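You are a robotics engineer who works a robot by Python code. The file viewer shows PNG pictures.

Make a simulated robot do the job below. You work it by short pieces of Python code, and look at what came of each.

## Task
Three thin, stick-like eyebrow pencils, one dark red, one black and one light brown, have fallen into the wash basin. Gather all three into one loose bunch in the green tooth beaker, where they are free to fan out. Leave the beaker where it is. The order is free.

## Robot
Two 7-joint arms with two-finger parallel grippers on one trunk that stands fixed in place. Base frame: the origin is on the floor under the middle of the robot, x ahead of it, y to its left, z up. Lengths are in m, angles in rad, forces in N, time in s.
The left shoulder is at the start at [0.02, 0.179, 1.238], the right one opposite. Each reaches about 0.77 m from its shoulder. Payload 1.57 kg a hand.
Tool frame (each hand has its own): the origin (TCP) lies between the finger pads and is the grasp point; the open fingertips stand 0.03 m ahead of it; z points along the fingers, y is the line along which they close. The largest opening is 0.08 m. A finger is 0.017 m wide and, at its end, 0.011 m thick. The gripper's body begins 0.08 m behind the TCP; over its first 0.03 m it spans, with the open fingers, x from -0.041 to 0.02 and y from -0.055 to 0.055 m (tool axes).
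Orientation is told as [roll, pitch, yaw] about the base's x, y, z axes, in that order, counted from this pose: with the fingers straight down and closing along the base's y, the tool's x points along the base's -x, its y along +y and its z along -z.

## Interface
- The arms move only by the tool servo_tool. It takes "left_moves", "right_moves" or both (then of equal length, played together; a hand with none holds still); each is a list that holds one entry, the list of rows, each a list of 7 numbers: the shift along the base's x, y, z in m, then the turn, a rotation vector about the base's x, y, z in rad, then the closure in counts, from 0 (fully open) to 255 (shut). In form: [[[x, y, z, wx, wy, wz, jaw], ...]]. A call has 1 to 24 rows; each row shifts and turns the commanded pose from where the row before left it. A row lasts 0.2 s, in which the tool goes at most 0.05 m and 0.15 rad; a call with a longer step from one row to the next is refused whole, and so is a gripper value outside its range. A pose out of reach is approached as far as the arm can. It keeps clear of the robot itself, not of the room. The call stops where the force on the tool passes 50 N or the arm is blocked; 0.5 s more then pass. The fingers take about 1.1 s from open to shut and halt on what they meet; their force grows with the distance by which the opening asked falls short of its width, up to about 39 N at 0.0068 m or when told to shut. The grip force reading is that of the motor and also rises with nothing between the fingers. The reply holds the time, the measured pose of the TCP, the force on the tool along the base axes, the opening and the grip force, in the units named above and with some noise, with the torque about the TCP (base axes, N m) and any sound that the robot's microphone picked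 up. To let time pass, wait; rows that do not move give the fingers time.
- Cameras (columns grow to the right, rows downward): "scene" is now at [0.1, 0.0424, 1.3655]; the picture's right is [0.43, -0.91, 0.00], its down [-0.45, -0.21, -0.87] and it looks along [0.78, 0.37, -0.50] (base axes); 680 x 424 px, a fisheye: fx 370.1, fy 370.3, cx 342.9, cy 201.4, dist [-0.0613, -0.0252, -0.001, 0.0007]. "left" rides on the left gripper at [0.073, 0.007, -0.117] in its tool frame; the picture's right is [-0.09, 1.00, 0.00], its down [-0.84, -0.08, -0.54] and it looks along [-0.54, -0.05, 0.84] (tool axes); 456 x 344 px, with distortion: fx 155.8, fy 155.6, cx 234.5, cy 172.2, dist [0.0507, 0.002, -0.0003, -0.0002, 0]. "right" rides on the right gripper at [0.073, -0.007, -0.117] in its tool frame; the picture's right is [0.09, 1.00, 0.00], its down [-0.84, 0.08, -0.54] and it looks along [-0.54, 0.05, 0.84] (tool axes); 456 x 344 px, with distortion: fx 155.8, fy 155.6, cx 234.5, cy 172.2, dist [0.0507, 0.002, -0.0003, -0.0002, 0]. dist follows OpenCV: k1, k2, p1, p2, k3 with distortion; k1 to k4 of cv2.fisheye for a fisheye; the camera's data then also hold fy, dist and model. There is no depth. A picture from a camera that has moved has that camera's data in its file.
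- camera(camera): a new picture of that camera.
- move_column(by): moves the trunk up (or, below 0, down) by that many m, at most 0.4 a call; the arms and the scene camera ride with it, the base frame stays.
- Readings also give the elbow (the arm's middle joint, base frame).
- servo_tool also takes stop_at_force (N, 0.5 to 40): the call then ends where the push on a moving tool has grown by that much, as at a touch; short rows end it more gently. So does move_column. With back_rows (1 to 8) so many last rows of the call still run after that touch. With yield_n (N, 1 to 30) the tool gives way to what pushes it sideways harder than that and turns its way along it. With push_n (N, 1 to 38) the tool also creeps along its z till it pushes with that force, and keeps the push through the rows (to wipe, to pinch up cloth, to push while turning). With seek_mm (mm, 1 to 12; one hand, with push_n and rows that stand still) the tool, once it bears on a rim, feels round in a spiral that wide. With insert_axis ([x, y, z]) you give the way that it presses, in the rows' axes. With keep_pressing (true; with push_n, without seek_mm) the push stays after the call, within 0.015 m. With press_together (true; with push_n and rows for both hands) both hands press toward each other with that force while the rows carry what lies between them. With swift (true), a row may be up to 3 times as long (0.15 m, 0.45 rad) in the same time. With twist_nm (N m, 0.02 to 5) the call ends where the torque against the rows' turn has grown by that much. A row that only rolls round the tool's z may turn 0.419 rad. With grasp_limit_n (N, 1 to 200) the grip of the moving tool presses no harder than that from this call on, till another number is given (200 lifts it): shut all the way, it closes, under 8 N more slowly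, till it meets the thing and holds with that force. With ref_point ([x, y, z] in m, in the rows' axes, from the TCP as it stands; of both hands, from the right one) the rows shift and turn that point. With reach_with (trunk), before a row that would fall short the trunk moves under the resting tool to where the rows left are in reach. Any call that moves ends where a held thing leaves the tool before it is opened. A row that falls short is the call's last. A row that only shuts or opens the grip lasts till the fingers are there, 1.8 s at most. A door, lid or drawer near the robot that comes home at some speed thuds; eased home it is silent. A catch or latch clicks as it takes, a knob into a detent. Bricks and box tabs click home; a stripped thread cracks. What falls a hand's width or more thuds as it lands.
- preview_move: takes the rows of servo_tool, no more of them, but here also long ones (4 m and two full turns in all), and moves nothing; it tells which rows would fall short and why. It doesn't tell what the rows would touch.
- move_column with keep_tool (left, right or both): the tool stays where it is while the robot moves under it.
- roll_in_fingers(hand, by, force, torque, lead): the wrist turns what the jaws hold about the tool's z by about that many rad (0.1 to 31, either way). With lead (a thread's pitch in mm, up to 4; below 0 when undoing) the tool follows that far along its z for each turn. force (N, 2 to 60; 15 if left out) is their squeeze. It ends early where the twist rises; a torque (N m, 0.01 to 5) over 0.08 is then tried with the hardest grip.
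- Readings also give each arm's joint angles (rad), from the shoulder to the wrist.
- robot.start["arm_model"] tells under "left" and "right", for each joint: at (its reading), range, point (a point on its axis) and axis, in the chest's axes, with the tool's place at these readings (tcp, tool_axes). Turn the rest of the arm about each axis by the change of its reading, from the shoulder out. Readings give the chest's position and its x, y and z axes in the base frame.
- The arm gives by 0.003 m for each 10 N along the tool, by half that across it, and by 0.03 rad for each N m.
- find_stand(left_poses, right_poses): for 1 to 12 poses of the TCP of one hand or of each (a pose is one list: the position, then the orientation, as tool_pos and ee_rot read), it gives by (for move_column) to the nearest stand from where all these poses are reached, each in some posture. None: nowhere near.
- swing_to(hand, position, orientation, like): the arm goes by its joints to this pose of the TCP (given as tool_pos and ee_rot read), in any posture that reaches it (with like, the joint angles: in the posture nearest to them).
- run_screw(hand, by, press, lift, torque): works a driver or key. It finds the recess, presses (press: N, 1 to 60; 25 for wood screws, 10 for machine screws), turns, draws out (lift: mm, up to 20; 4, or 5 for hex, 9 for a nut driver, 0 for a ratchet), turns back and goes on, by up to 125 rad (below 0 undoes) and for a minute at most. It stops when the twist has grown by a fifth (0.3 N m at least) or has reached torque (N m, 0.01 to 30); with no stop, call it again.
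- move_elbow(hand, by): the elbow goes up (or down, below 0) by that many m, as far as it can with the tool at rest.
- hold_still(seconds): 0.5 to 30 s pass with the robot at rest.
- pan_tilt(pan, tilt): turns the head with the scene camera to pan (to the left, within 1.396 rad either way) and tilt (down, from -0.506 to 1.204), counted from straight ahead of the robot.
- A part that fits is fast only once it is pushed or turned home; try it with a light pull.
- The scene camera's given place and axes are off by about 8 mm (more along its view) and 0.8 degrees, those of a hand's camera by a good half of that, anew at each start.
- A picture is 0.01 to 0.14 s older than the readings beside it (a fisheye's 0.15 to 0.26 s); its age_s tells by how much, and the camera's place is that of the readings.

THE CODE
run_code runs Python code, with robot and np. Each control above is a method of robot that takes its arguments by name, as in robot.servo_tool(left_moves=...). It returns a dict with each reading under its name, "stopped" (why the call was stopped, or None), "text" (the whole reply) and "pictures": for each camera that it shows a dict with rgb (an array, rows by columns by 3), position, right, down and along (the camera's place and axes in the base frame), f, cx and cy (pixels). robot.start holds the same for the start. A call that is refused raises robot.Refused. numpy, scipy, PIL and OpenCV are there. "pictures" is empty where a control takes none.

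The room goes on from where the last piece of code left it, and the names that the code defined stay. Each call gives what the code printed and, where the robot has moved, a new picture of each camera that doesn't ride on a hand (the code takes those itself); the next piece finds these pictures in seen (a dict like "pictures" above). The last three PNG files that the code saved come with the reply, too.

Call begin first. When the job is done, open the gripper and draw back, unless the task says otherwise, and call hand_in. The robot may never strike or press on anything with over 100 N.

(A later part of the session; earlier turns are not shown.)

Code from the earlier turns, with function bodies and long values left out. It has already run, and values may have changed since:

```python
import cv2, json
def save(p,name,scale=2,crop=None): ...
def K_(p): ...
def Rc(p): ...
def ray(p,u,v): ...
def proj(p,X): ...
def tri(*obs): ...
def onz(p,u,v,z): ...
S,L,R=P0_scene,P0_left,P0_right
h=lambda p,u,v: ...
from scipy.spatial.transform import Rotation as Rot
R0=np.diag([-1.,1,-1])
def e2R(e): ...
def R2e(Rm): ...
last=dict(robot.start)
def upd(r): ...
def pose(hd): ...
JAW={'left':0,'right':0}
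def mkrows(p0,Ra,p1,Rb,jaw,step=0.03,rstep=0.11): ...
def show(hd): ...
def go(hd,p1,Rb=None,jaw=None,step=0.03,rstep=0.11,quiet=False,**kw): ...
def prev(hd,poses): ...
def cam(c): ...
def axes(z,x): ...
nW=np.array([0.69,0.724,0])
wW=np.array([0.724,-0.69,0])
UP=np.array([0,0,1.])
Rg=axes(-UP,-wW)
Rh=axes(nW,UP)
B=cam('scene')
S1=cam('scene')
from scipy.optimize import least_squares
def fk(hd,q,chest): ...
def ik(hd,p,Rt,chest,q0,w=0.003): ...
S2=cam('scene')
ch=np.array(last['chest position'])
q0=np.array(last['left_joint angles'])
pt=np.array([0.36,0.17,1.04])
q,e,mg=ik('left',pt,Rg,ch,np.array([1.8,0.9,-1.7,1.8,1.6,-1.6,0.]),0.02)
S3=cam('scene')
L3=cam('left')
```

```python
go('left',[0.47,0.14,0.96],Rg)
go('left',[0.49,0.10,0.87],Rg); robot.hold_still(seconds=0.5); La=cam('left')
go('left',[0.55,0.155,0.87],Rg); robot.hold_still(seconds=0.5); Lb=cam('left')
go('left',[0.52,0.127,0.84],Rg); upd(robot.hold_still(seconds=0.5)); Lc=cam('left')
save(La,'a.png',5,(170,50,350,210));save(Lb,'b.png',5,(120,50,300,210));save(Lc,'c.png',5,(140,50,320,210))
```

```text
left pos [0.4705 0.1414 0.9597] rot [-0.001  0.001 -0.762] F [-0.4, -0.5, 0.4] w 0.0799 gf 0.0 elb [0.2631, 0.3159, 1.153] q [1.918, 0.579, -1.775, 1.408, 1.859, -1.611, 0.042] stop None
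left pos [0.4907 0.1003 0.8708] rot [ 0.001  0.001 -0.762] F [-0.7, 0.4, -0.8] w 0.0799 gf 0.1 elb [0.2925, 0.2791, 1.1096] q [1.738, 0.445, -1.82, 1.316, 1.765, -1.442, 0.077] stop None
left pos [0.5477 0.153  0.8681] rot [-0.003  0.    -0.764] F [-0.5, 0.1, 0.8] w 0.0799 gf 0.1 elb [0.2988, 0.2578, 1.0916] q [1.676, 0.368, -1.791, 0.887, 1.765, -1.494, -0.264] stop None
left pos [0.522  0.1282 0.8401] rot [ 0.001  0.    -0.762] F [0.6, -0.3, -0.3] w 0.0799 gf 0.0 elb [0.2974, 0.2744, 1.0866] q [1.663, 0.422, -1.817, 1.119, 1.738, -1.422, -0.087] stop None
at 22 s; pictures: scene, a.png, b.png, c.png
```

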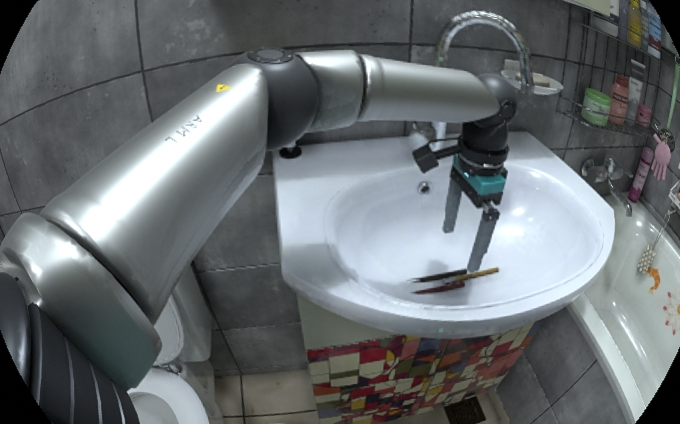

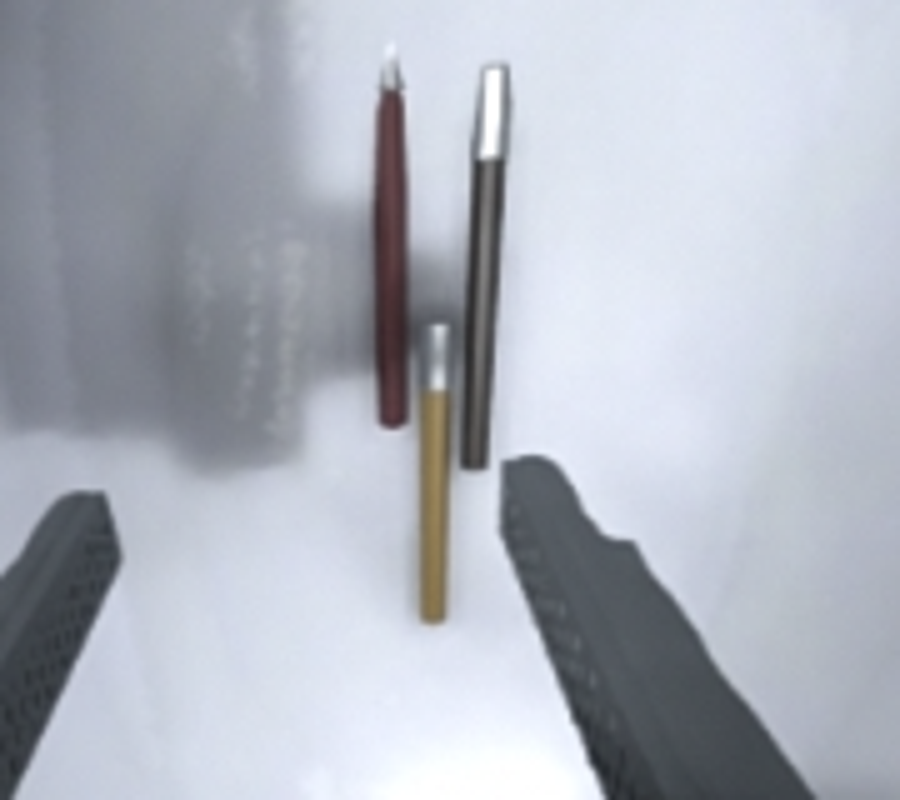

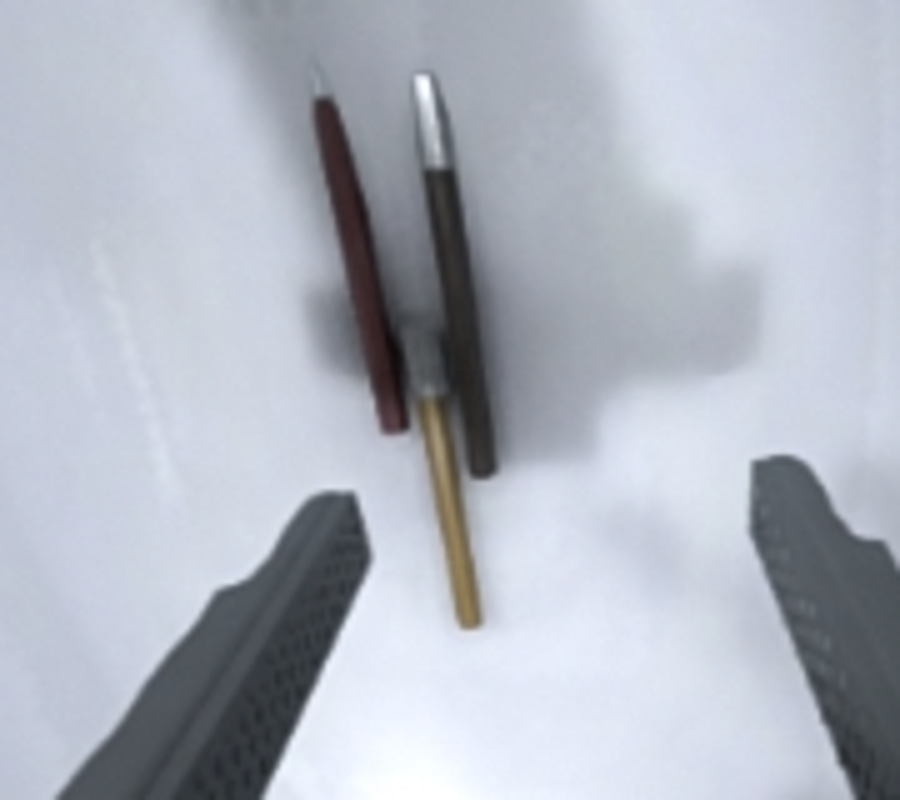

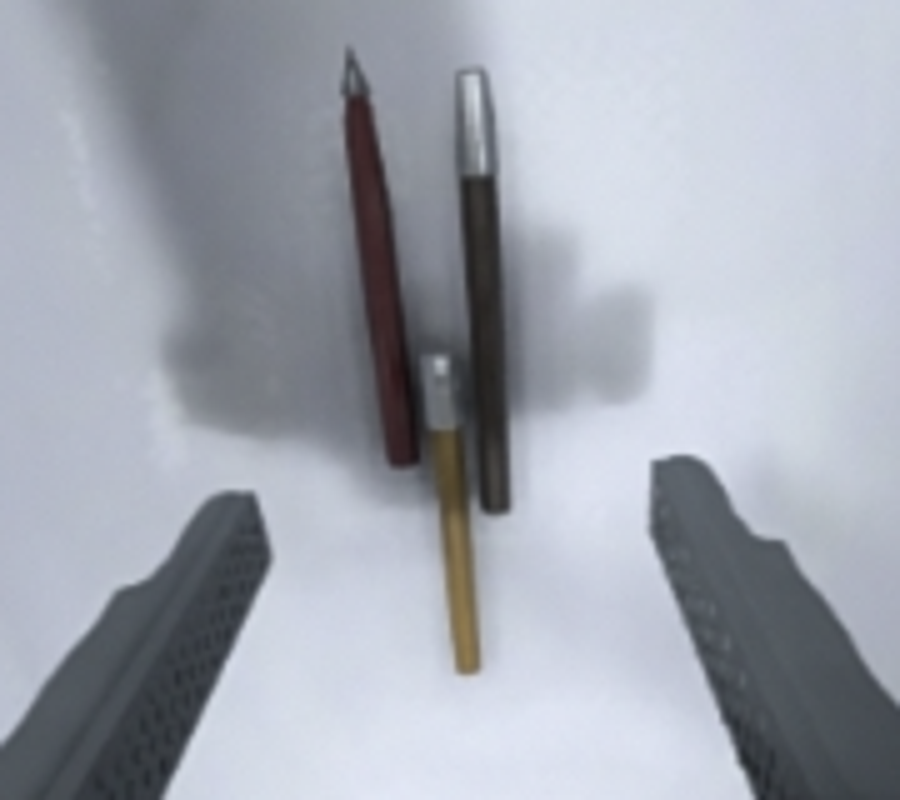

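```python
def px(p,u,v,s,o): return (p,(u+.5)/s-.5+o[0],(v+.5)/s-.5+o[1])
a=lambda u,v:px(La,u,v,5,(170,50));b=lambda u,v:px(Lb,u,v,5,(120,50));c=lambda u,v:px(Lc,u,v,5,(140,50))
E={}
for nm,A_,B_,C_ in[('red tip',(391,43),(314,55),(349,45)),('red band',(391,92),(323,98),(356,96)),('red end',(394,426),(395,431),(403,464)),
  ('blk tip',(495,65),(423,72),(471,69)),('blk band',(489,158),(439,169),(478,176)),('blk end',(474,467),(484,475),(496,512)),
  ('brn tip',(438,323),(418,330),(438,354)),('brn band',(434,391),(431,397),(445,430)),('brn end',(433,621),(469,627),(468,672))]:
    X,e=tri(a(*A_),b(*B_),c(*C_));E[nm]=X;print(nm,X,e,'w,n',round(X@wW,4),round(X@nW,4))
for k in['red','blk','brn']:print(k,np.linalg.norm(E[k+' tip']-E[k+' end']))
p,Rm=pose('left')
for y in(-0.04,0.04):
  for x in(0.0085,-0.0085,0.006,-0.006):
    print(y,x,(proj(Lc,p+Rm@np.array([x,y,0.03]))[0]-[140,50]+.5)*5-.5)
```

```text
red tip [0.4486 0.1733 0.7426] [0.0006, 0.0005, 0.0009] w,n 0.2052 0.435
red band [0.455  0.1668 0.7424] [0.0003, 0.0007, 0.0008] w,n 0.2143 0.4347
red end [0.5176 0.1038 0.7393] [0.0004, 0.0009, 0.0008] w,n 0.3031 0.4323
blk tip [0.4712 0.1879 0.7416] [0.0004, 0.001, 0.001] w,n 0.2115 0.4612
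blk band [0.4857 0.1736 0.7393] [0.0004, 0.0006, 0.001] w,n 0.2319 0.4608
blk end [0.5485 0.1107 0.7389] [0.0004, 0.0008, 0.0012] w,n 0.3207 0.4586
brn tip [0.505  0.1355 0.741 ] [0.0004, 0.0008, 0.001] w,n 0.2721 0.4466
brn band [0.5201 0.1199 0.7376] [0.0002, 0.0011, 0.0012] w,n 0.2938 0.4457
brn end [0.5815 0.0588 0.7406] [0.0001, 0.0006, 0.0007] w,n 0.3804 0.4438
red 0.09799050974456656
blk 0.10928137993272229
brn 0.1083295896789054
-0.04 0.0085 [271.07976486 500.02109359]
-0.04 -0.0085 [289.62903083 571.95746542]
-0.04 0.006 [273.9561796  511.13552361]
-0.04 -0.006 [287.04270923 561.88982603]
0.04 0.0085 [665.87827893 466.3739511 ]
0.04 -0.0085 [662.30762261 541.97673671]
0.04 0.006 [665.31466302 478.0701164 ]
0.04 -0.006 [662.79634611 531.40991221]
at 22 s; pictures: none, as the robot has not moved
```

```python
def wn(X): X=np.array(X);return np.round([X@wW,X@nW,X[2]],4)
def W(w,n,z): return wW*w+nW*n+UP*z
nW/=np.linalg.norm(nW);wW/=np.linalg.norm(wW)
X,e=tri(h(S,262,268),h(S1,385,177),h(L,683,381));print('cab left',X,wn(X),e)
print(wn([0.4778,0.4743,1.068]))
pv=W(0.04,0.52,1.11)
print(pv)
prev('left',[([0.48,0.14,1.0],Rg),(pv,Rh)])
prev('left',[([0.48,0.14,1.0],Rg),(W(0.12,0.52,1.11),Rh),(W(0.02,0.57,1.15),Rh),(W(0.02,0.66,1.15),Rh),(W(0.02,0.66,1.09),Rh)])
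R35=Rot.from_rotvec(-0.25*UP).as_matrix()@Rh
prev('left',[([0.48,0.14,1.0],Rg),(W(0.02,0.54,1.11),R35),(W(0.02,0.57,1.15),R35),(W(0.02,0.66,1.15),R35),(W(0.02,0.66,1.09),R35)])
```

```text
cab left [0.347  0.4722 1.234 ] [-0.0746  0.5812  1.234 ] [0.0011, 0.0006, 0.0006]
[0.0187 0.673  1.068 ]
[0.3877065  0.34883186 1.11      ]
7 every row is in reach
10 every row is in reach
10 left hand would fall short: row 7 (row 7: joint 4 at its end (1 is at the shoulder); short by 0.029 m and 0.244 rad; another posture of the arm reaches the last pose; with reach_with the robot looks for a place from which the rows are in reach)
at 22 s; pictures: scene
```

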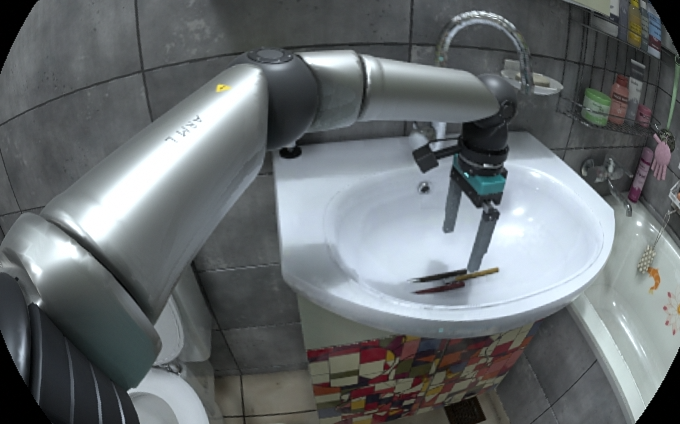

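```python
from scipy.spatial.transform import Slerp
def mix(Ra,Rb,s): return Rot.from_rotvec(s*Rot.from_matrix(Rb@Ra.T).as_rotvec()).as_matrix()@Ra
pA=np.array([0.48,0.14,1.0]);pB=W(0.12,0.52,1.11)
go('left',pA,Rg)
for s in(0.33,0.66,1):
    r=go('left',pA+(pB-pA)*s,mix(Rg,Rh,s))
    if r['stopped'] or last['left_elbow'][2]<0.97: break
upd(robot.hold_still(seconds=0.5));Ld=cam('left');save(Ld,'a.png',2.5)
```

```text
left pos [0.4797 0.1396 1.0026] rot [-0.001 -0.003 -0.763] F [0.6, -0.2, 0.8] w 0.0799 gf 0.1 elb [0.2661, 0.2995, 1.1665] q [1.972, 0.524, -1.737, 1.279, 1.892, -1.707, -0.014] stop None
left pos [0.4693 0.1905 1.0345] rot [ 0.331  0.458 -1.091] F [0.2, 0.2, -0.3] w 0.0799 gf 0.1 elb [0.2579, 0.2711, 1.218] q [2.19, 0.398, -2.04, 1.412, 1.717, -1.834, -0.358] stop None
left pos [0.4568 0.242  1.073 ] rot [ 0.587  0.995 -1.323] F [-0.2, -0.8, 0.6] w 0.0799 gf 0.0 elb [0.2275, 0.2795, 1.2497] q [2.356, 0.422, -2.241, 1.819, 1.351, -1.876, -0.595] stop None
left pos [0.4445 0.2947 1.1103] rot [2.466 1.568 0.134] F [-0.2, -0.7, -0.3] w 0.0799 gf 0.0 elb [0.1781, 0.3272, 1.2658] q [2.559, 0.583, -2.571, 2.283, 0.73, -1.836, -0.874] stop None
at 30 s; pictures: scene, a.png
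```

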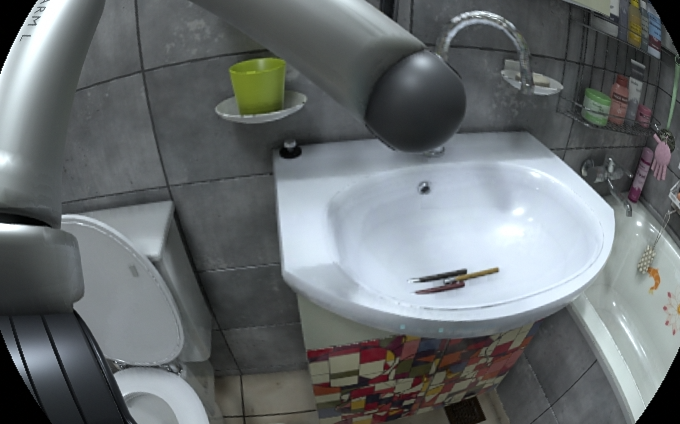

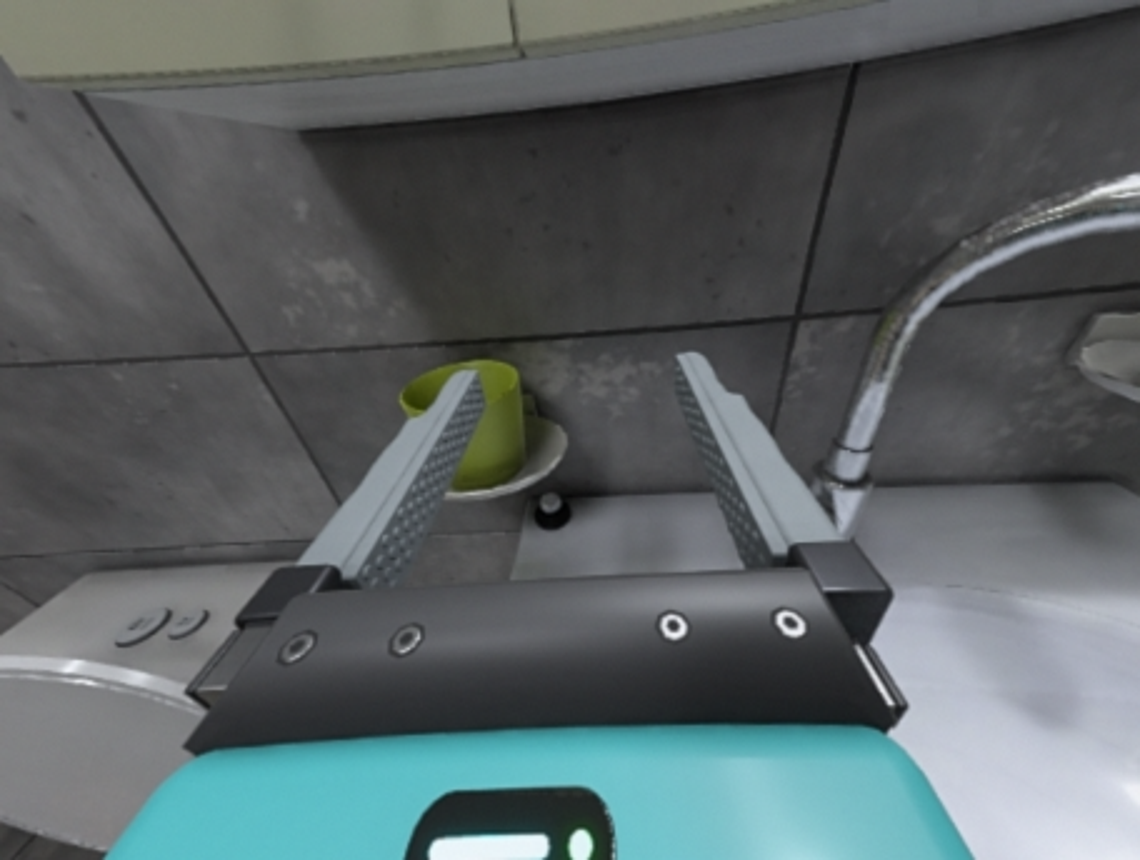

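```python
upd(robot.move_elbow(hand='left',by=-0.07));show('left')
go('left',W(0.02,0.565,1.12),Rh);upd(robot.hold_still(seconds=0.5));Le=cam('left');save(Le,'a.png',2.5)
go('left',W(0.02,0.61,1.135),Rh);upd(robot.hold_still(seconds=0.5));Lf=cam('left');save(Lf,'b.png',2.5)
```

```text
left pos [0.4447 0.2954 1.1098] rot [ 1.755  1.567 -0.572] F [-0.1, 0.4, -0.3] w 0.0799 gf 0.1 elb [0.1941, 0.3676, 1.2073] q [2.332, 0.782, -2.279, 2.278, 0.539, -2.007, -1.117] stop None
left pos [0.4034 0.393  1.1195] rot [-0.752  1.565 -3.089] F [0.2, -0.3, 0.3] w 0.0799 gf 0.1 elb [0.0933, 0.4576, 1.1237] q [2.421, 1.326, -2.251, 2.416, 0.251, -1.82, -1.538] stop None
left pos [0.4376 0.4282 1.1369] rot [-2.065  1.567  1.884] F [-0.2, -0.9, 0.1] w 0.0799 gf 0.0 elb [0.0929, 0.4594, 1.1193] q [2.36, 1.353, -2.171, 2.236, 0.225, -1.646, -1.616] stop None
at 34 s; pictures: scene, a.png, b.png
```

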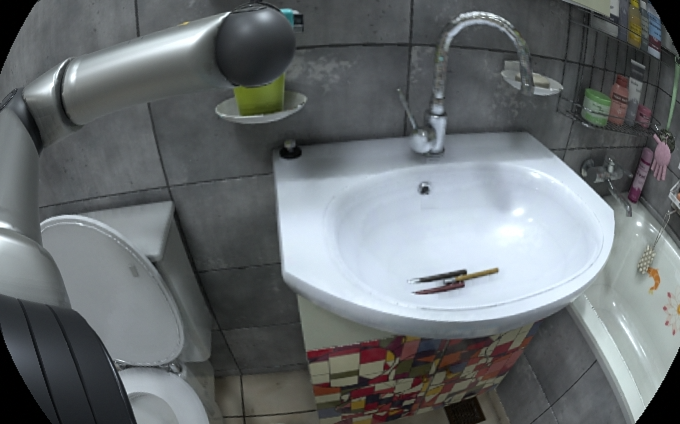

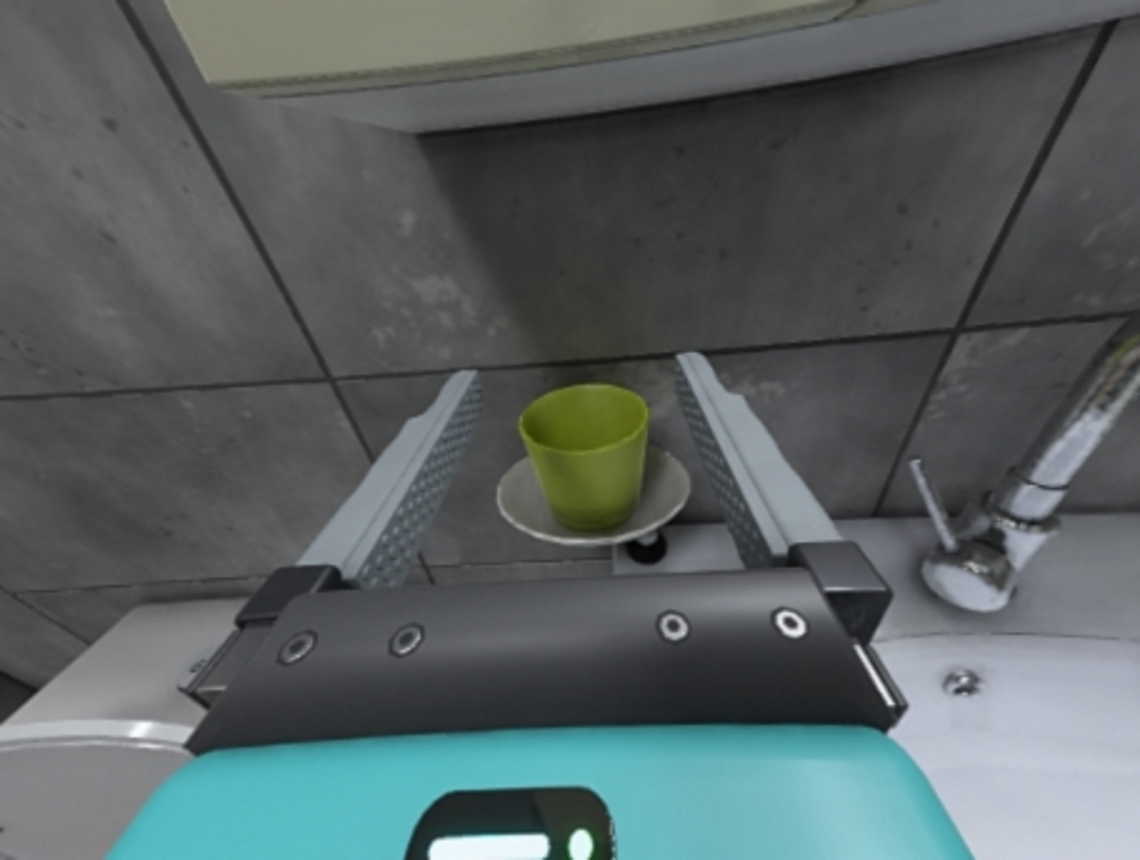

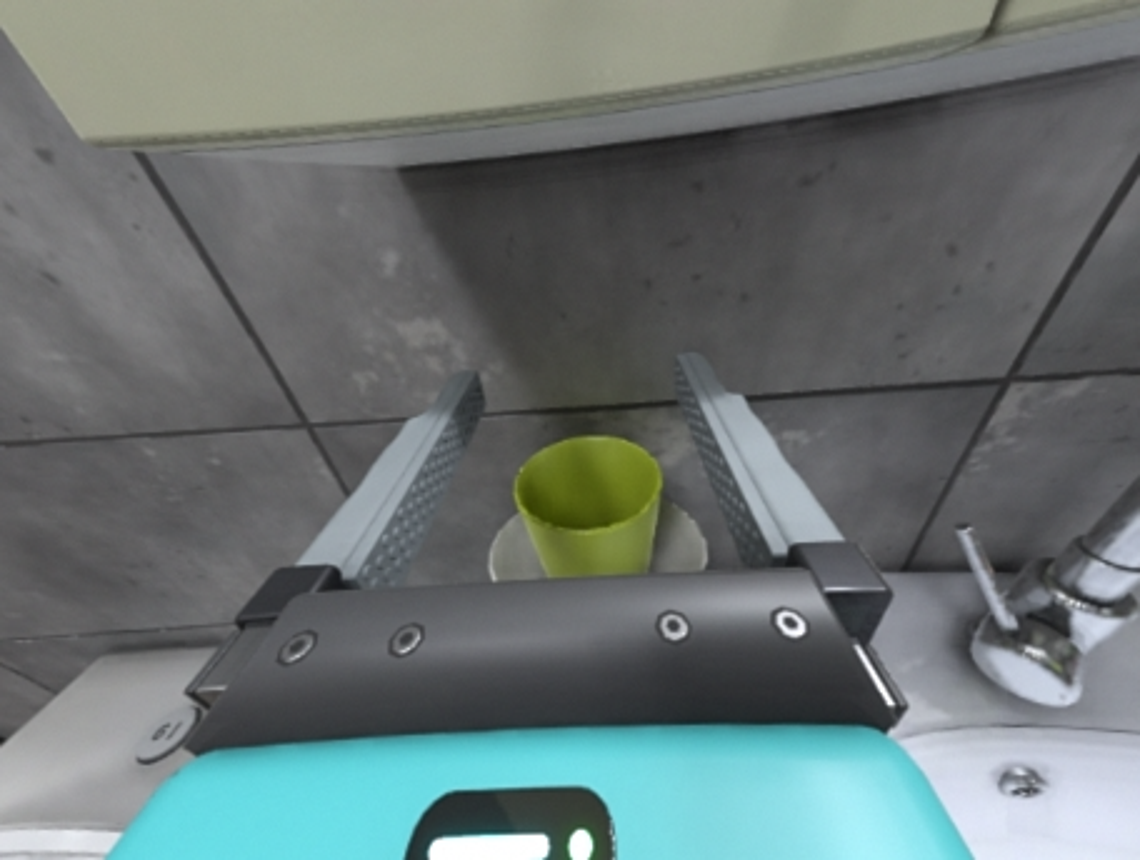

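```python
q25=lambda p,u,v:px(p,u,v,2.5,(0,0))
for nm,o in [('door left',[q25(Ld,17,78),q25(Le,207,84),q25(Lf,80,141)]),('door right',[q25(Ld,517,46),q25(Le,857,6),q25(Lf,989,31)]),('cab back left',[q25(Ld,299,131),q25(Le,416,134),q25(Lf,398,168)]),
 ('tile1',[q25(Ld,249,353),q25(Le,331,378),q25(Lf,307,426)]),('tile2',[q25(Ld,798,317),q25(Le,956,330),q25(Lf,1006,379)]),('lever',[q25(Le,914,461),q25(Lf,963,526)])]:
    X,e=tri(*o);print(nm,wn(X),e)
def greenmask(p):
    hsv=cv2.cvtColor(p['rgb'],cv2.COLOR_RGB2HSV);m=((hsv[...,0]>28)&(hsv[...,0]<45)&(hsv[...,1]>120)&(hsv[...,2]>40)).astype(np.uint8)
    n,lab,st,_=cv2.connectedComponentsWithStats(m);k=1+np.argmax(st[1:,4]);return (lab==k).astype(np.uint8)
rim={'Le':(Le,[(519,424),(535,401),(560,389),(590,384),(625,389),(648,409),(640,432),(615,447),(580,453),(545,449)],2.5,(0,0)),
'Lf':(Lf,[(514,490),(525,462),(555,443),(592,435),(630,441),(655,460),(662,482),(650,508),(620,524),(583,531),(545,524)],2.5,(0,0)),
'Ld':(Ld,[(399,400),(412,380),(440,366),(480,360),(510,365),(519,378),(413,415)],2.5,(0,0)),
'S':(S,[(127,175),(270,85),(368,130),(200,217),(330,182),(165,118),(340,95)],5,(160,170))}
def fitc(obs,x0):
    def f(x):
        th=np.linspace(0,2*np.pi,720);C=np.c_[x[0]+x[3]*np.cos(th),x[1]+x[3]*np.sin(th),x[2]+0*th];o=[]
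        for p,pts,s,off in obs:
            uv=proj(p,C)
            for u,v in pts:o.append(np.linalg.norm(uv-np.array(px(p,u,v,s,off)[1:]),axis=1).min())
        return np.array(o)
    s=least_squares(f,x0,diff_step=1e-3);return s.x,np.abs(s.fun).mean()
for keys in(['Le','Lf','Ld'],['Le','Lf','Ld','S']):
    x,e=fitc([rim[k] for k in keys],[0.478,0.474,1.068,0.036]);print(keys,x.round(4),wn(x[:3]),e)
BK=x
for z in(0.975,0.985,0.995):
  for r_ in(0.027,0.03):
    pt_=np.r_[x[:2],z]-nW*r_;print(z,r_,proj(Le,pt_)*2.5+.75,proj(Ld,pt_)*2.5+.75,proj(S3,np.r_[x[:2],z]-np.array([.68,.73,0])*r_))
save(S3,'a.png',6,(200,40,320,140))
```

```text
door left [-0.0814  0.6104  1.2223] [0.0012, 0.0003, 0.0009]
door right [0.1062 0.6032 1.2207] [0.0012, 0.0012, 0.0001]
cab back left [-0.0744  0.7631  1.2212] [0.0012, 0.0004, 0.0007]
tile1 [-0.1994  0.7567  1.0678] [0.0019, 0.0012, 0.0007]
tile2 [0.3015 0.7487 1.061 ] [0.0017, 0.001, 0.0008]
lever [0.2658 0.6951 0.9781] [0.0004, 0.0004]
['Le', 'Lf', 'Ld'] [0.484  0.4868 1.0527 0.0464] [0.0145 0.6864 1.0527] 0.5329568348630367
['Le', 'Lf', 'Ld', 'S'] [0.4824 0.4838 1.0563 0.0458] [0.0154 0.683  1.0563] 0.9799694758325093
0.975 0.027 [[595.000471   521.22359393]] [[476.36692259 484.59466998]] [[262.6771667  119.44906636]]
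0.975 0.03 [[595.08526218 524.20186135]] [[475.48823924 486.94917319]] [[262.72193422 120.11407892]]
0.985 0.027 [[593.82820134 511.64459964]] [[473.45633222 475.39706773]] [[262.13573343 113.66413705]]
0.985 0.03 [[593.90397906 514.59065579]] [[472.54129124 477.71685057]] [[262.17640883 114.30461541]]
0.995 0.027 [[592.61254457 501.71333713]] [[470.44033602 465.89275535]] [[261.60386657 107.82007257]]
0.995 0.03 [[592.67862653 504.62333115]] [[469.48685917 468.1745547 ]] [[261.64046171 108.43506502]]
at 34 s; pictures: a.png
```

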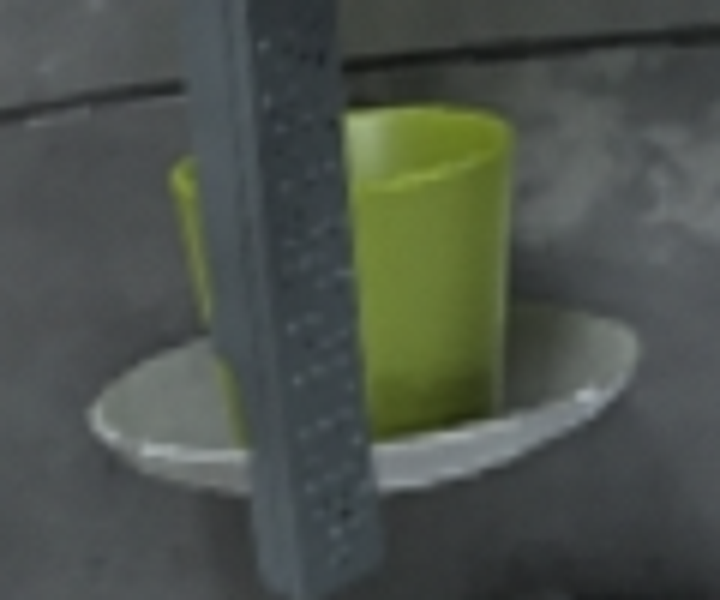

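```python
t2=lambda p,u,v:px(p,u,v,2,(0,0)); t15=lambda p,u,v:px(p,u,v,1.5,(0,0)); sa=lambda u,v:px(S,u,v,6,(330,310))
FE={'over':[t2(S,728,567),t2(S1,829,514),t2(S2,848,377),t2(L,436,367),t2(L3,670,330),q25(Le,962,683),q25(Lf,1021,781)],
'lever':[t2(S,671,408),t2(S1,790,346),t2(S2,799,182),q25(Le,914,461),q25(Lf,963,526)],
'tile1':[t2(S,213,396),t2(S1,319,303),t2(S2,287,145),q25(Ld,249,353),q25(Le,331,378),q25(Lf,307,426)],
'tile2':[t2(S,688,309),t2(S1,811,251),t2(S2,822,92),q25(Ld,798,317),q25(Le,956,330),q25(Lf,1006,379)],
'doorL':[t2(S1,385,177),t15(B,612,313),t2(L,683,381),q25(Ld,17,78),q25(Le,207,84),q25(Lf,80,141)],
'doorR':[t2(S,506,224),t2(S1,646,150),t15(B,793,327),q25(Ld,517,46),q25(Le,857,6),q25(Lf,989,31)],
'FL':[t2(S,514,768),t2(S1,595,695),t2(S2,568,553),t2(L,437,217),t2(L3,517,36)],
'red band':[a(391,92),b(323,98),c(356,96),sa(200,390),t2(L3,522,263)],'red end':[a(394,426),b(395,431),c(403,464),sa(445,316),t2(L3,520,321),t2(S2,928,570)],
'blk band':[a(489,158),b(439,169),c(478,176),sa(215,323)],'blk end':[a(474,467),b(484,475),c(496,512),sa(455,245),t2(S2,933,544),t2(L3,537,329)],
'brn band':[a(434,391),b(431,397),c(445,430),sa(398,299)],'brn end':[a(433,621),b(469,627),c(468,672),sa(625,212),t2(L3,527,361),t2(S2,996,541)],
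'red tip':[a(391,43),b(314,55),c(349,45)],'blk tip':[a(495,65),b(423,72),c(471,69)]}
def corr(p,x):
    q=dict(p);M=Rc(p);q['position']=np.array(p['position'])+M@x[:3];M=M@Rot.from_rotvec(x[3:6]).as_matrix()
    q['right'],q['down'],q['along']=M.T;return q
# nominal left camera in the tool frame
Rt=np.array([[-0.09,1.0,0],[-0.84,-0.08,-0.54],[-0.54,-0.05,0.84]])
pl,Rl=pose('left');Mt=Rl.T@Rc(Lf);ct=Rl.T@(Lf['position']-pl);print(Mt.T.round(4),ct.round(4))
Tcam=dict(Lf);Tcam['position']=ct;Tcam['right'],Tcam['down'],Tcam['along']=Mt.T
names=list(FE);X0=np.concatenate([tri(*FE[k])[0] for k in names])
ft=[((1,-1),c(253,492)),((-1,-1),c(272,556)),((1,1),c(652,461)),((-1,1),c(652,530))]
def res(x):
    o=[x[:3]/0.003,x[3:6]/0.006,x[6:9]/0.006,x[9:12]/0.01]
    for i,k in enumerate(names):
        X=x[13+3*i:16+3*i]
        for p,u,v in FE[k]:
            o.append((proj(corr(p,x[6:12] if p['model']=='fisheye' else x[:6]),X)[0]-[u,v])/(0.8 if p['model']=='fisheye' else 0.6))
    for (sx,sy),(_,u,v) in ft:o.append((proj(corr(Tcam,x[:6]),[sx*x[12],sy*0.04,0.03])[0]-[u,v])/0.6)
    return np.concatenate(o)
s=least_squares(res,np.r_[np.zeros(12),0.0075,X0],loss='soft_l1',x_scale=0.01)
print(s.x[:13].round(4),np.sqrt(np.mean(s.fun**2)),s.fun[-8:].round(1))
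CL=s.x[:6].copy();CS=s.x[6:12].copy()
for i,k in enumerate(names):print(k,wn(s.x[13+3*i:16+3*i]))
cc=lambda p:corr(p,CS if p['model']=='fisheye' else CL)
for keys in(['Le','Lf','Ld'],['Le','Lf','Ld','S']):
    x,e=fitc([(cc(rim[k][0]),)+rim[k][1:] for k in keys],[0.478,0.474,1.068,0.04]);print(keys,x.round(4),wn(x[:3]),e)
BK=x
```

```text
[[-0.0929  0.9957 -0.003 ]
 [-0.8372 -0.0797 -0.5411]
 [-0.539  -0.0478  0.8409]] [ 0.0718  0.0072 -0.1161]
[ 0.0044  0.0014 -0.0004 -0.0092 -0.0044 -0.0059 -0.0022 -0.0023 -0.
 -0.0224  0.0095  0.0084  0.0076] 0.9503542496334892 [ 0.4  0.1 -0.   0.5 -1.1 -0.4 -2.  -0.6]
over [0.2908 0.6059 0.8252]
lever [0.2596 0.6851 0.9847]
tile1 [-0.1988  0.7544  1.0621]
tile2 [0.3029 0.7475 1.0579]
doorL [-0.0744  0.6041  1.2185]
doorR [0.1084 0.6014 1.2183]
FL [0.0217 0.4178 0.8595]
red band [0.2177 0.4375 0.746 ]
red end [0.3054 0.4352 0.7446]
blk band [0.235  0.4633 0.7435]
blk end [0.3227 0.4612 0.7444]
brn band [0.2962 0.4485 0.7424]
brn end [0.3832 0.4467 0.7443]
red tip [0.2087 0.4375 0.7437]
blk tip [0.2149 0.4635 0.7428]
['Le', 'Lf', 'Ld'] [0.4851 0.4839 1.0485 0.0465] [0.0173 0.685  1.0485] 0.4978754071695003
['Le', 'Lf', 'Ld', 'S'] [0.4844 0.4824 1.0496 0.046 ] [0.0178 0.6834 1.0496] 0.4967783909015582
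at 34 s; pictures: none, as the robot has not moved
```

```python
def to_basin():
    go('left',W(0.03,0.57,1.135),Rh,quiet=True)
    r=go('left',pB,Rh,quiet=True)
    if r['stopped']: return
    go('left',pA,Rg)
prev('left',[(W(0.03,0.57,1.135),Rh),(pB,Rh),(pA,Rg),(W(0.232,0.4365,0.8),Rg),(W(0.232,0.4365,0.77),Rg)])
to_basin()
Rr=Rot.from_rotvec(-0.023*UP).as_matrix()@Rg
go('left',W(0.232,0.4365,0.85),Rr,jaw=204)
go('left',W(0.232,0.4365,0.80),Rr,step=0.015);upd(robot.hold_still(seconds=0.5));show('left');print(wn(last['left_tool_pos']))
Lg=cam('left');save(Lg,'a.png',6,(170,70,300,210))
```

```text
10 every row is in reach
left pos [0.4797 0.1401 1.0009] rot [-0.003 -0.002 -0.757] F [0.6, 0.3, -0.4] w 0.0799 gf 0.1 elb [0.2643, 0.2962, 1.1769] q [2.03, 0.51, -1.85, 1.276, 1.967, -1.644, -0.033] stop None
left pos [0.4696 0.1549 0.8478] rot [-0.003  0.    -0.784] F [-0.9, 0.1, -0.3] w 0.0158 gf 0.0 elb [0.2709, 0.3266, 1.1166] q [1.798, 0.614, -1.962, 1.487, 1.784, -1.333, 0.026] stop None
left pos [0.4688 0.1563 0.8006] rot [ 0.006  0.    -0.793] F [0.3, 0.0, 0.6] w 0.0158 gf 0.1 elb [0.2755, 0.3192, 1.0945] q [1.719, 0.6, -2.011, 1.477, 1.728, -1.232, 0.03] stop None
left pos [0.4689 0.1561 0.8009] rot [ 0.006 -0.002 -0.793] F [0.2, -0.2, -0.5] w 0.0158 gf 0.0 elb [0.2728, 0.3229, 1.0955] q [1.721, 0.6, -2.009, 1.477, 1.728, -1.232, 0.03] stop None
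[0.2317 0.4365 0.8009]
at 44 s; pictures: scene, a.png
```

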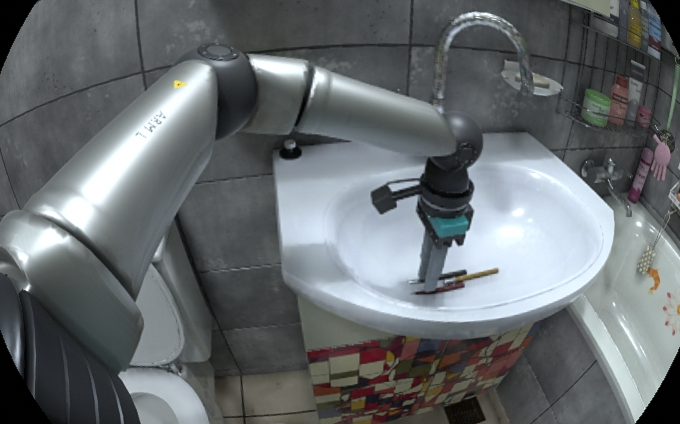

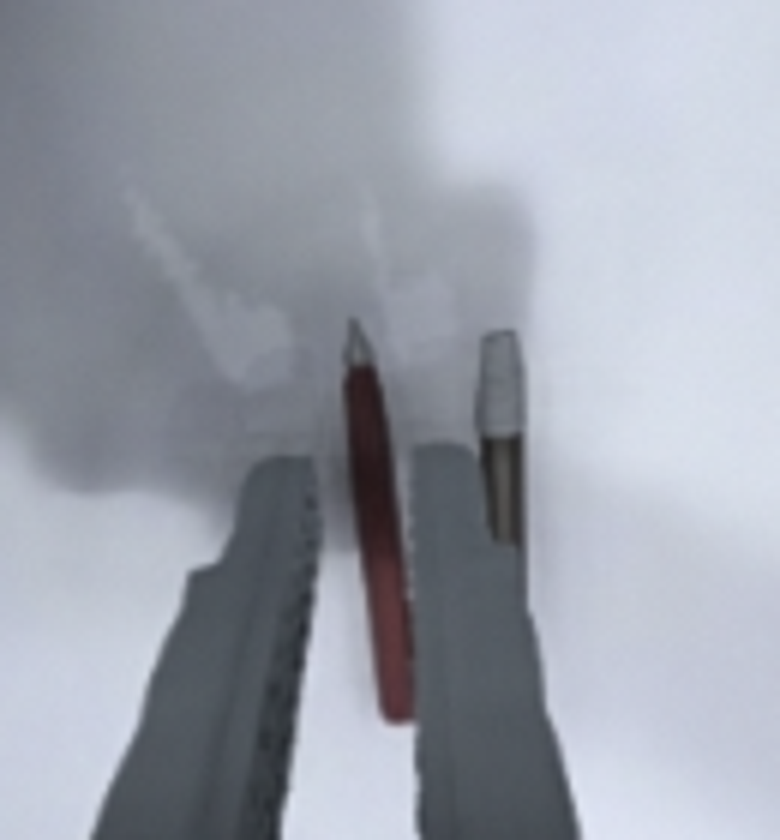

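```python
def chk(p,obs,z=0.744):
    for nm,(u,v) in obs.items():
        _,u,v=px(p,u,v,6,(170,70));print(nm,wn(onz(cc(p),u,v,z)))
chk(Lg,{'red tip':(353,319),'red band':(360,367),'red end':(399,720),'blk tip':(499,333),'blk band':(502,436)})
go('left',W(0.231,0.4365,0.782),Rr,step=0.01);upd(robot.hold_still(seconds=0.5));print(wn(last['left_tool_pos']))
Lh=cam('left');save(Lh,'a.png',6,(170,70,300,210))
```

```text
red tip [0.2108 0.437  0.744 ]
red band [0.2198 0.4371 0.744 ]
red end [0.3066 0.4343 0.744 ]
blk tip [0.2166 0.4635 0.744 ]
blk band [0.2369 0.463  0.744 ]
left pos [0.4681 0.1552 0.7815] rot [-0.005  0.    -0.784] F [-0.6, -0.1, -0.3] w 0.0158 gf 0.0 elb [0.2724, 0.3223, 1.0852] q [1.677, 0.595, -2.012, 1.457, 1.712, -1.204, 0.033] stop None
[0.2316 0.4354 0.7815]
at 45 s; pictures: scene, a.png
```

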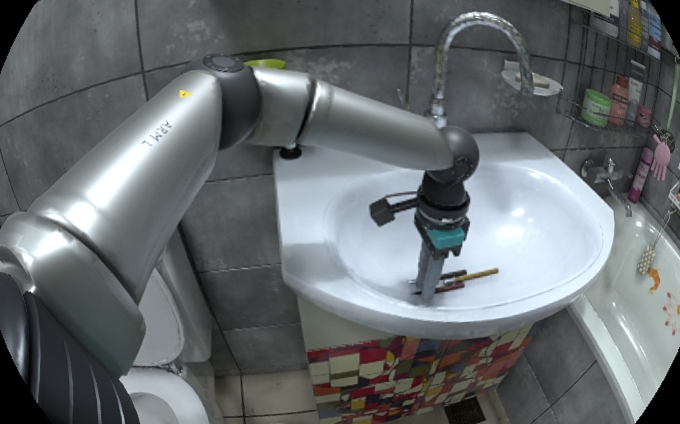

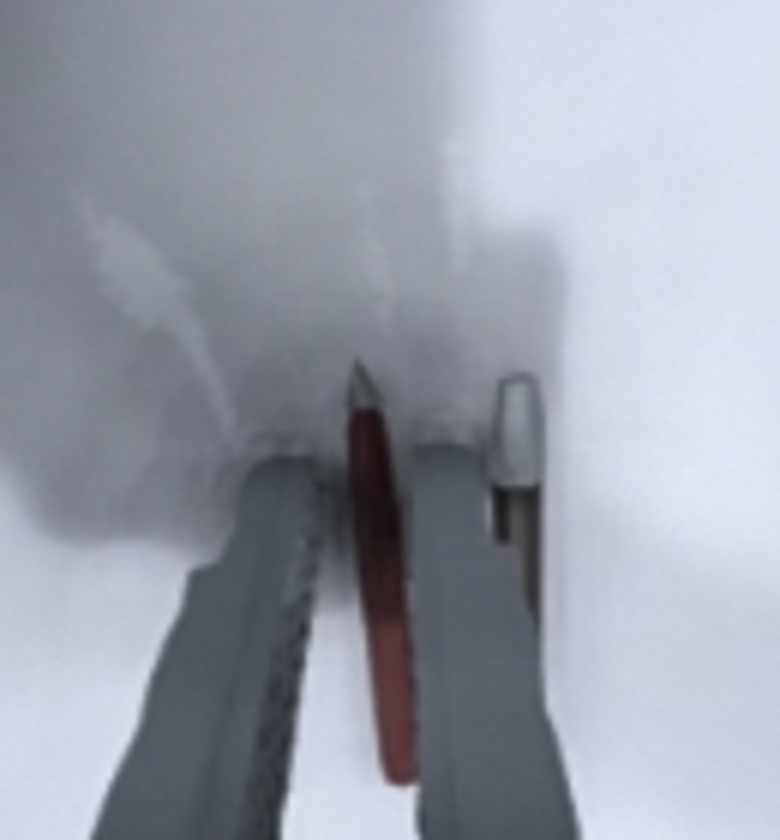

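```python
def rel(hd,d,n=1,jaw=None,rv=(0,0,0),**kw):
    if jaw is not None: JAW[hd]=jaw
    rows=[[float(x)/n for x in d]+[float(x)/n for x in rv]+[JAW[hd]] for _ in range(n)]
    r=upd(robot.servo_tool(**{hd+'_moves':[rows]},**kw))
    print(wn(last[hd+'_tool_pos']),'F',last[hd+'_contact_force'],'w',last[hd+'_grip_width'],'gf',last[hd+'_gripper_force'],'stop',r['stopped'],[ (k,v) for k,v in r.items() if 'sound' in k or 'heard' in k])
    return r
rel('left',W(0.003,0.0008,0))
r=rel('left',[0,0,-0.018],12,stop_at_force=2.5);print(r['text'])
Li=cam('left');save(Li,'a.png',6,(170,70,300,210))
```

```text
[0.2348 0.4363 0.7815] F [0.5, -0.3, -0.4] w 0.0158 gf 0.1 stop None []
[0.2345 0.4372 0.7799] F [0.0, 1.0, 0.9] w 0.0158 gf 0.1 stop stopped in row 4 (left hand): the force on the tool changed by as much as was asked; the commanded pose now lies on the row's line, as far along as the tool got []
clock: 46.8
left_tool_pos: [0.4714, 0.1547, 0.7799]
left_ee_rot: [-0.004, 0.0, -0.784]
left_contact_force: [0.0, 1.0, 0.9]
left_wrist_torque: [0.0, -0.02, 0.0]
left_grip_width: 0.0158
left_gripper_force: 0.1
left_joint angles: [1.667, 0.583, -2.009, 1.436, 1.712, -1.203, 0.026]
left_elbow: [0.2791, 0.3165, 1.0825]
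right_tool_pos: [0.3297, -0.1977, 1.1606]
right_ee_rot: [-0.001, -0.001, -0.001]
right_contact_force: [0.1, -0.2, 0.0]
right_wrist_torque: [0.0, 0.0, 0.0]
right_grip_width: 0.0798
right_gripper_force: 0.1
right_joint angles: [2.536, 0.785, -1.857, 1.597, -0.876, 1.962, -2.288]
right_elbow: [0.1541, -0.364, 1.2516]
left joints allow a turn about the tool's z of: [2.967, -3.142]
trunk travel left (down, up): [-0.123, 0.447]
chest position: [-0.0004, -0.0005, 1.0695]
chest axes: [[1.0, 0.0, 0.0], [0.0, 1.0, 0.0], [0.0, 0.0, 1.0]]
head pan, tilt: [0.599, 0.6]
stopped in row 4 (left hand): the force on the tool changed by as much as was asked; the commanded pose now lies on the row's line, as far along as the tool got
at 47 s; pictures: scene, a.png
```

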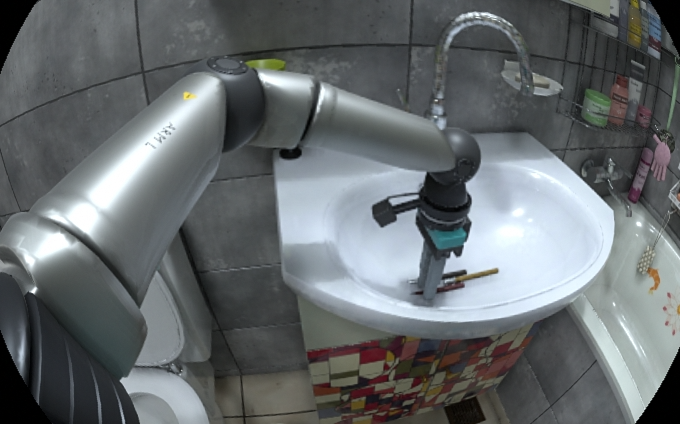

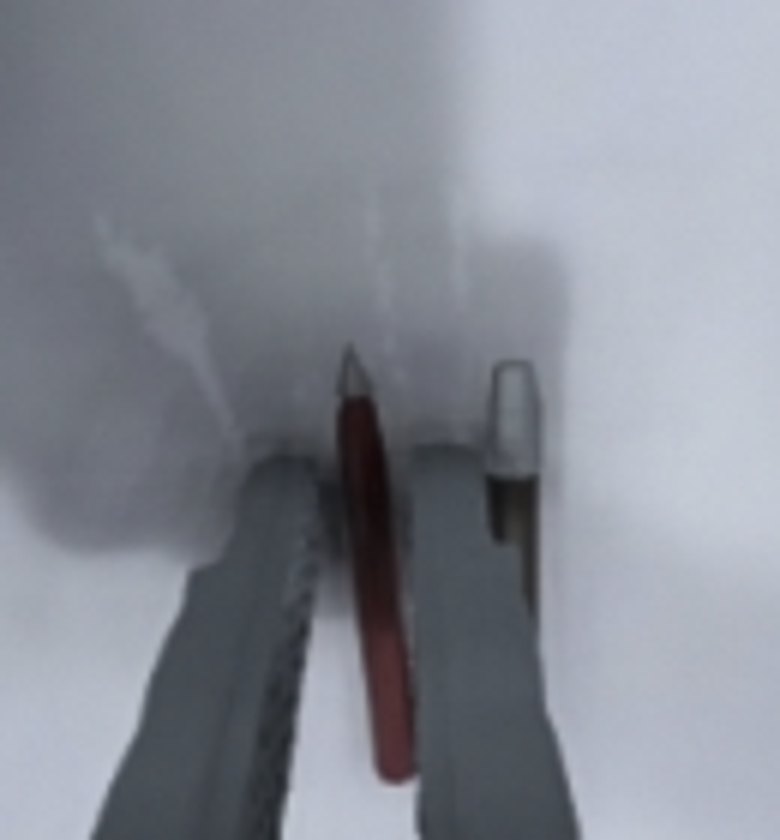

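```python
r=upd(robot.hold_still(seconds=0.6));show('left')
r=rel('left',[0,0,-0.008],8,stop_at_force=5)
r=upd(robot.hold_still(seconds=0.6));show('left');print(last['left_wrist_torque'])
Lj=cam('left');save(Lj,'a.png',10,(195,115,275,185))
g6=lambda p,u,v:px(cc(p),u,v,6,(170,70))
for nm,o in [('red band',[g6(Lg,360,367),g6(Li,356,397)]),('blk band',[g6(Lg,502,436),g6(Li,513,477)]),('red end',[g6(Lg,399,720),g6(Li,397,780)])]:
    o+= [(cc(p),u,v) for p,u,v in FE[nm][:3]]
    X,e=tri(*o);print(nm,wn(X),e)
```

```text
left pos [0.4714 0.1547 0.78  ] rot [-0.005  0.    -0.784] F [0.1, 0.6, 0.4] w 0.0158 gf 0.1 elb [0.2791, 0.3165, 1.0825] q [1.667, 0.585, -2.007, 1.436, 1.712, -1.203, 0.026] stop None
[0.2345 0.4376 0.78  ] F [0.3, -0.5, 0.7] w 0.0158 gf 0.0 stop stopped in row 4 (left hand): the force on the tool changed by as much as was asked; the commanded pose now lies on the row's line, as far along as the tool got []
left pos [0.4717 0.155  0.78  ] rot [-0.004  0.    -0.784] F [0.0, 0.2, 0.8] w 0.0158 gf 0.4 elb [0.2791, 0.3165, 1.0825] q [1.665, 0.585, -2.005, 1.436, 1.71, -1.204, 0.024] stop None
[0.02, -0.02, 0.0]
red band [0.2179 0.4375 0.7466] [0.001, 0.0006, 0.0003, 0.0009, 0.0005]
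blk band [0.2352 0.4632 0.7456] [0.001, 0.0001, 0.0008, 0.0013, 0.0004]
red end [0.3056 0.435  0.7444] [0.0009, 0.0001, 0.0002, 0.0012, 0.0003]
at 49 s; pictures: scene, a.png
```

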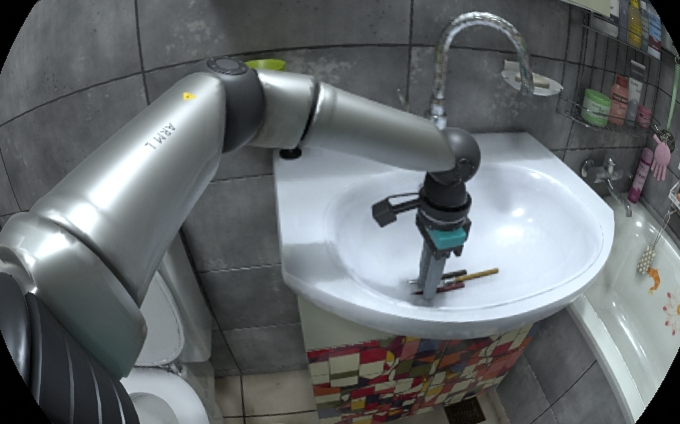

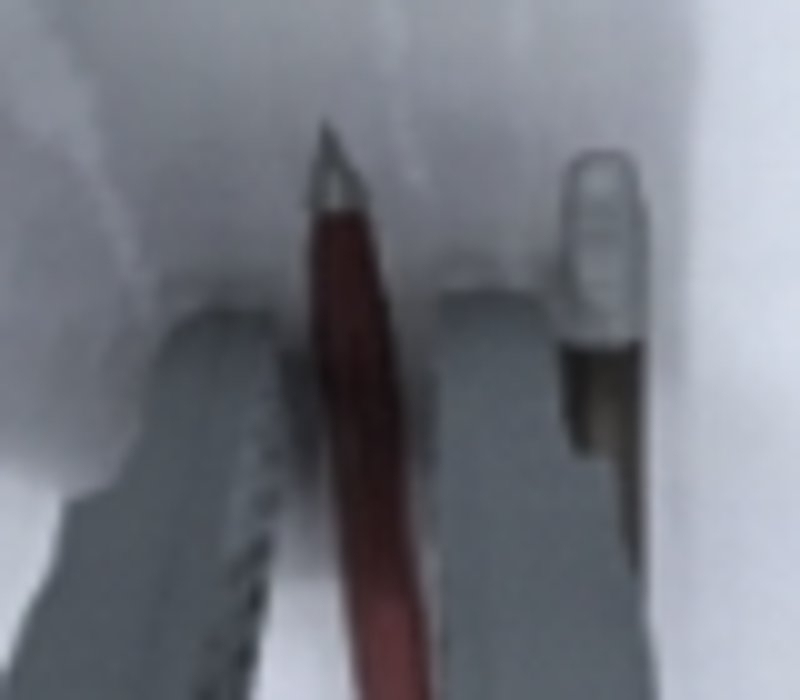

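```python
rel('left',[0,0,0.0005])
r=rel('left',[0,0,0],1,jaw=255,grasp_limit_n=12)
r=upd(robot.hold_still(seconds=0.6));show('left')
Lk=cam('left');save(Lk,'a.png',6,(170,70,300,210));save(cam('scene'),'b.png',8,(390,240,510,320))
```

```text
[0.2345 0.4376 0.78  ] F [0.4, 0.4, 1.0] w 0.0158 gf 0.1 stop None []
[0.2353 0.4361 0.7806] F [-0.1, -0.1, 1.5] w 0.0001 gf 29.5 stop None []
left pos [0.4712 0.1534 0.7805] rot [ 0.002  0.    -0.786] F [0.4, 0.2, 3.2] w 0.0001 gf 29.9 elb [0.2791, 0.3165, 1.0825] q [1.667, 0.585, -2.005, 1.436, 1.71, -1.206, 0.026] stop None
at 51 s; pictures: scene, a.png, b.png
```

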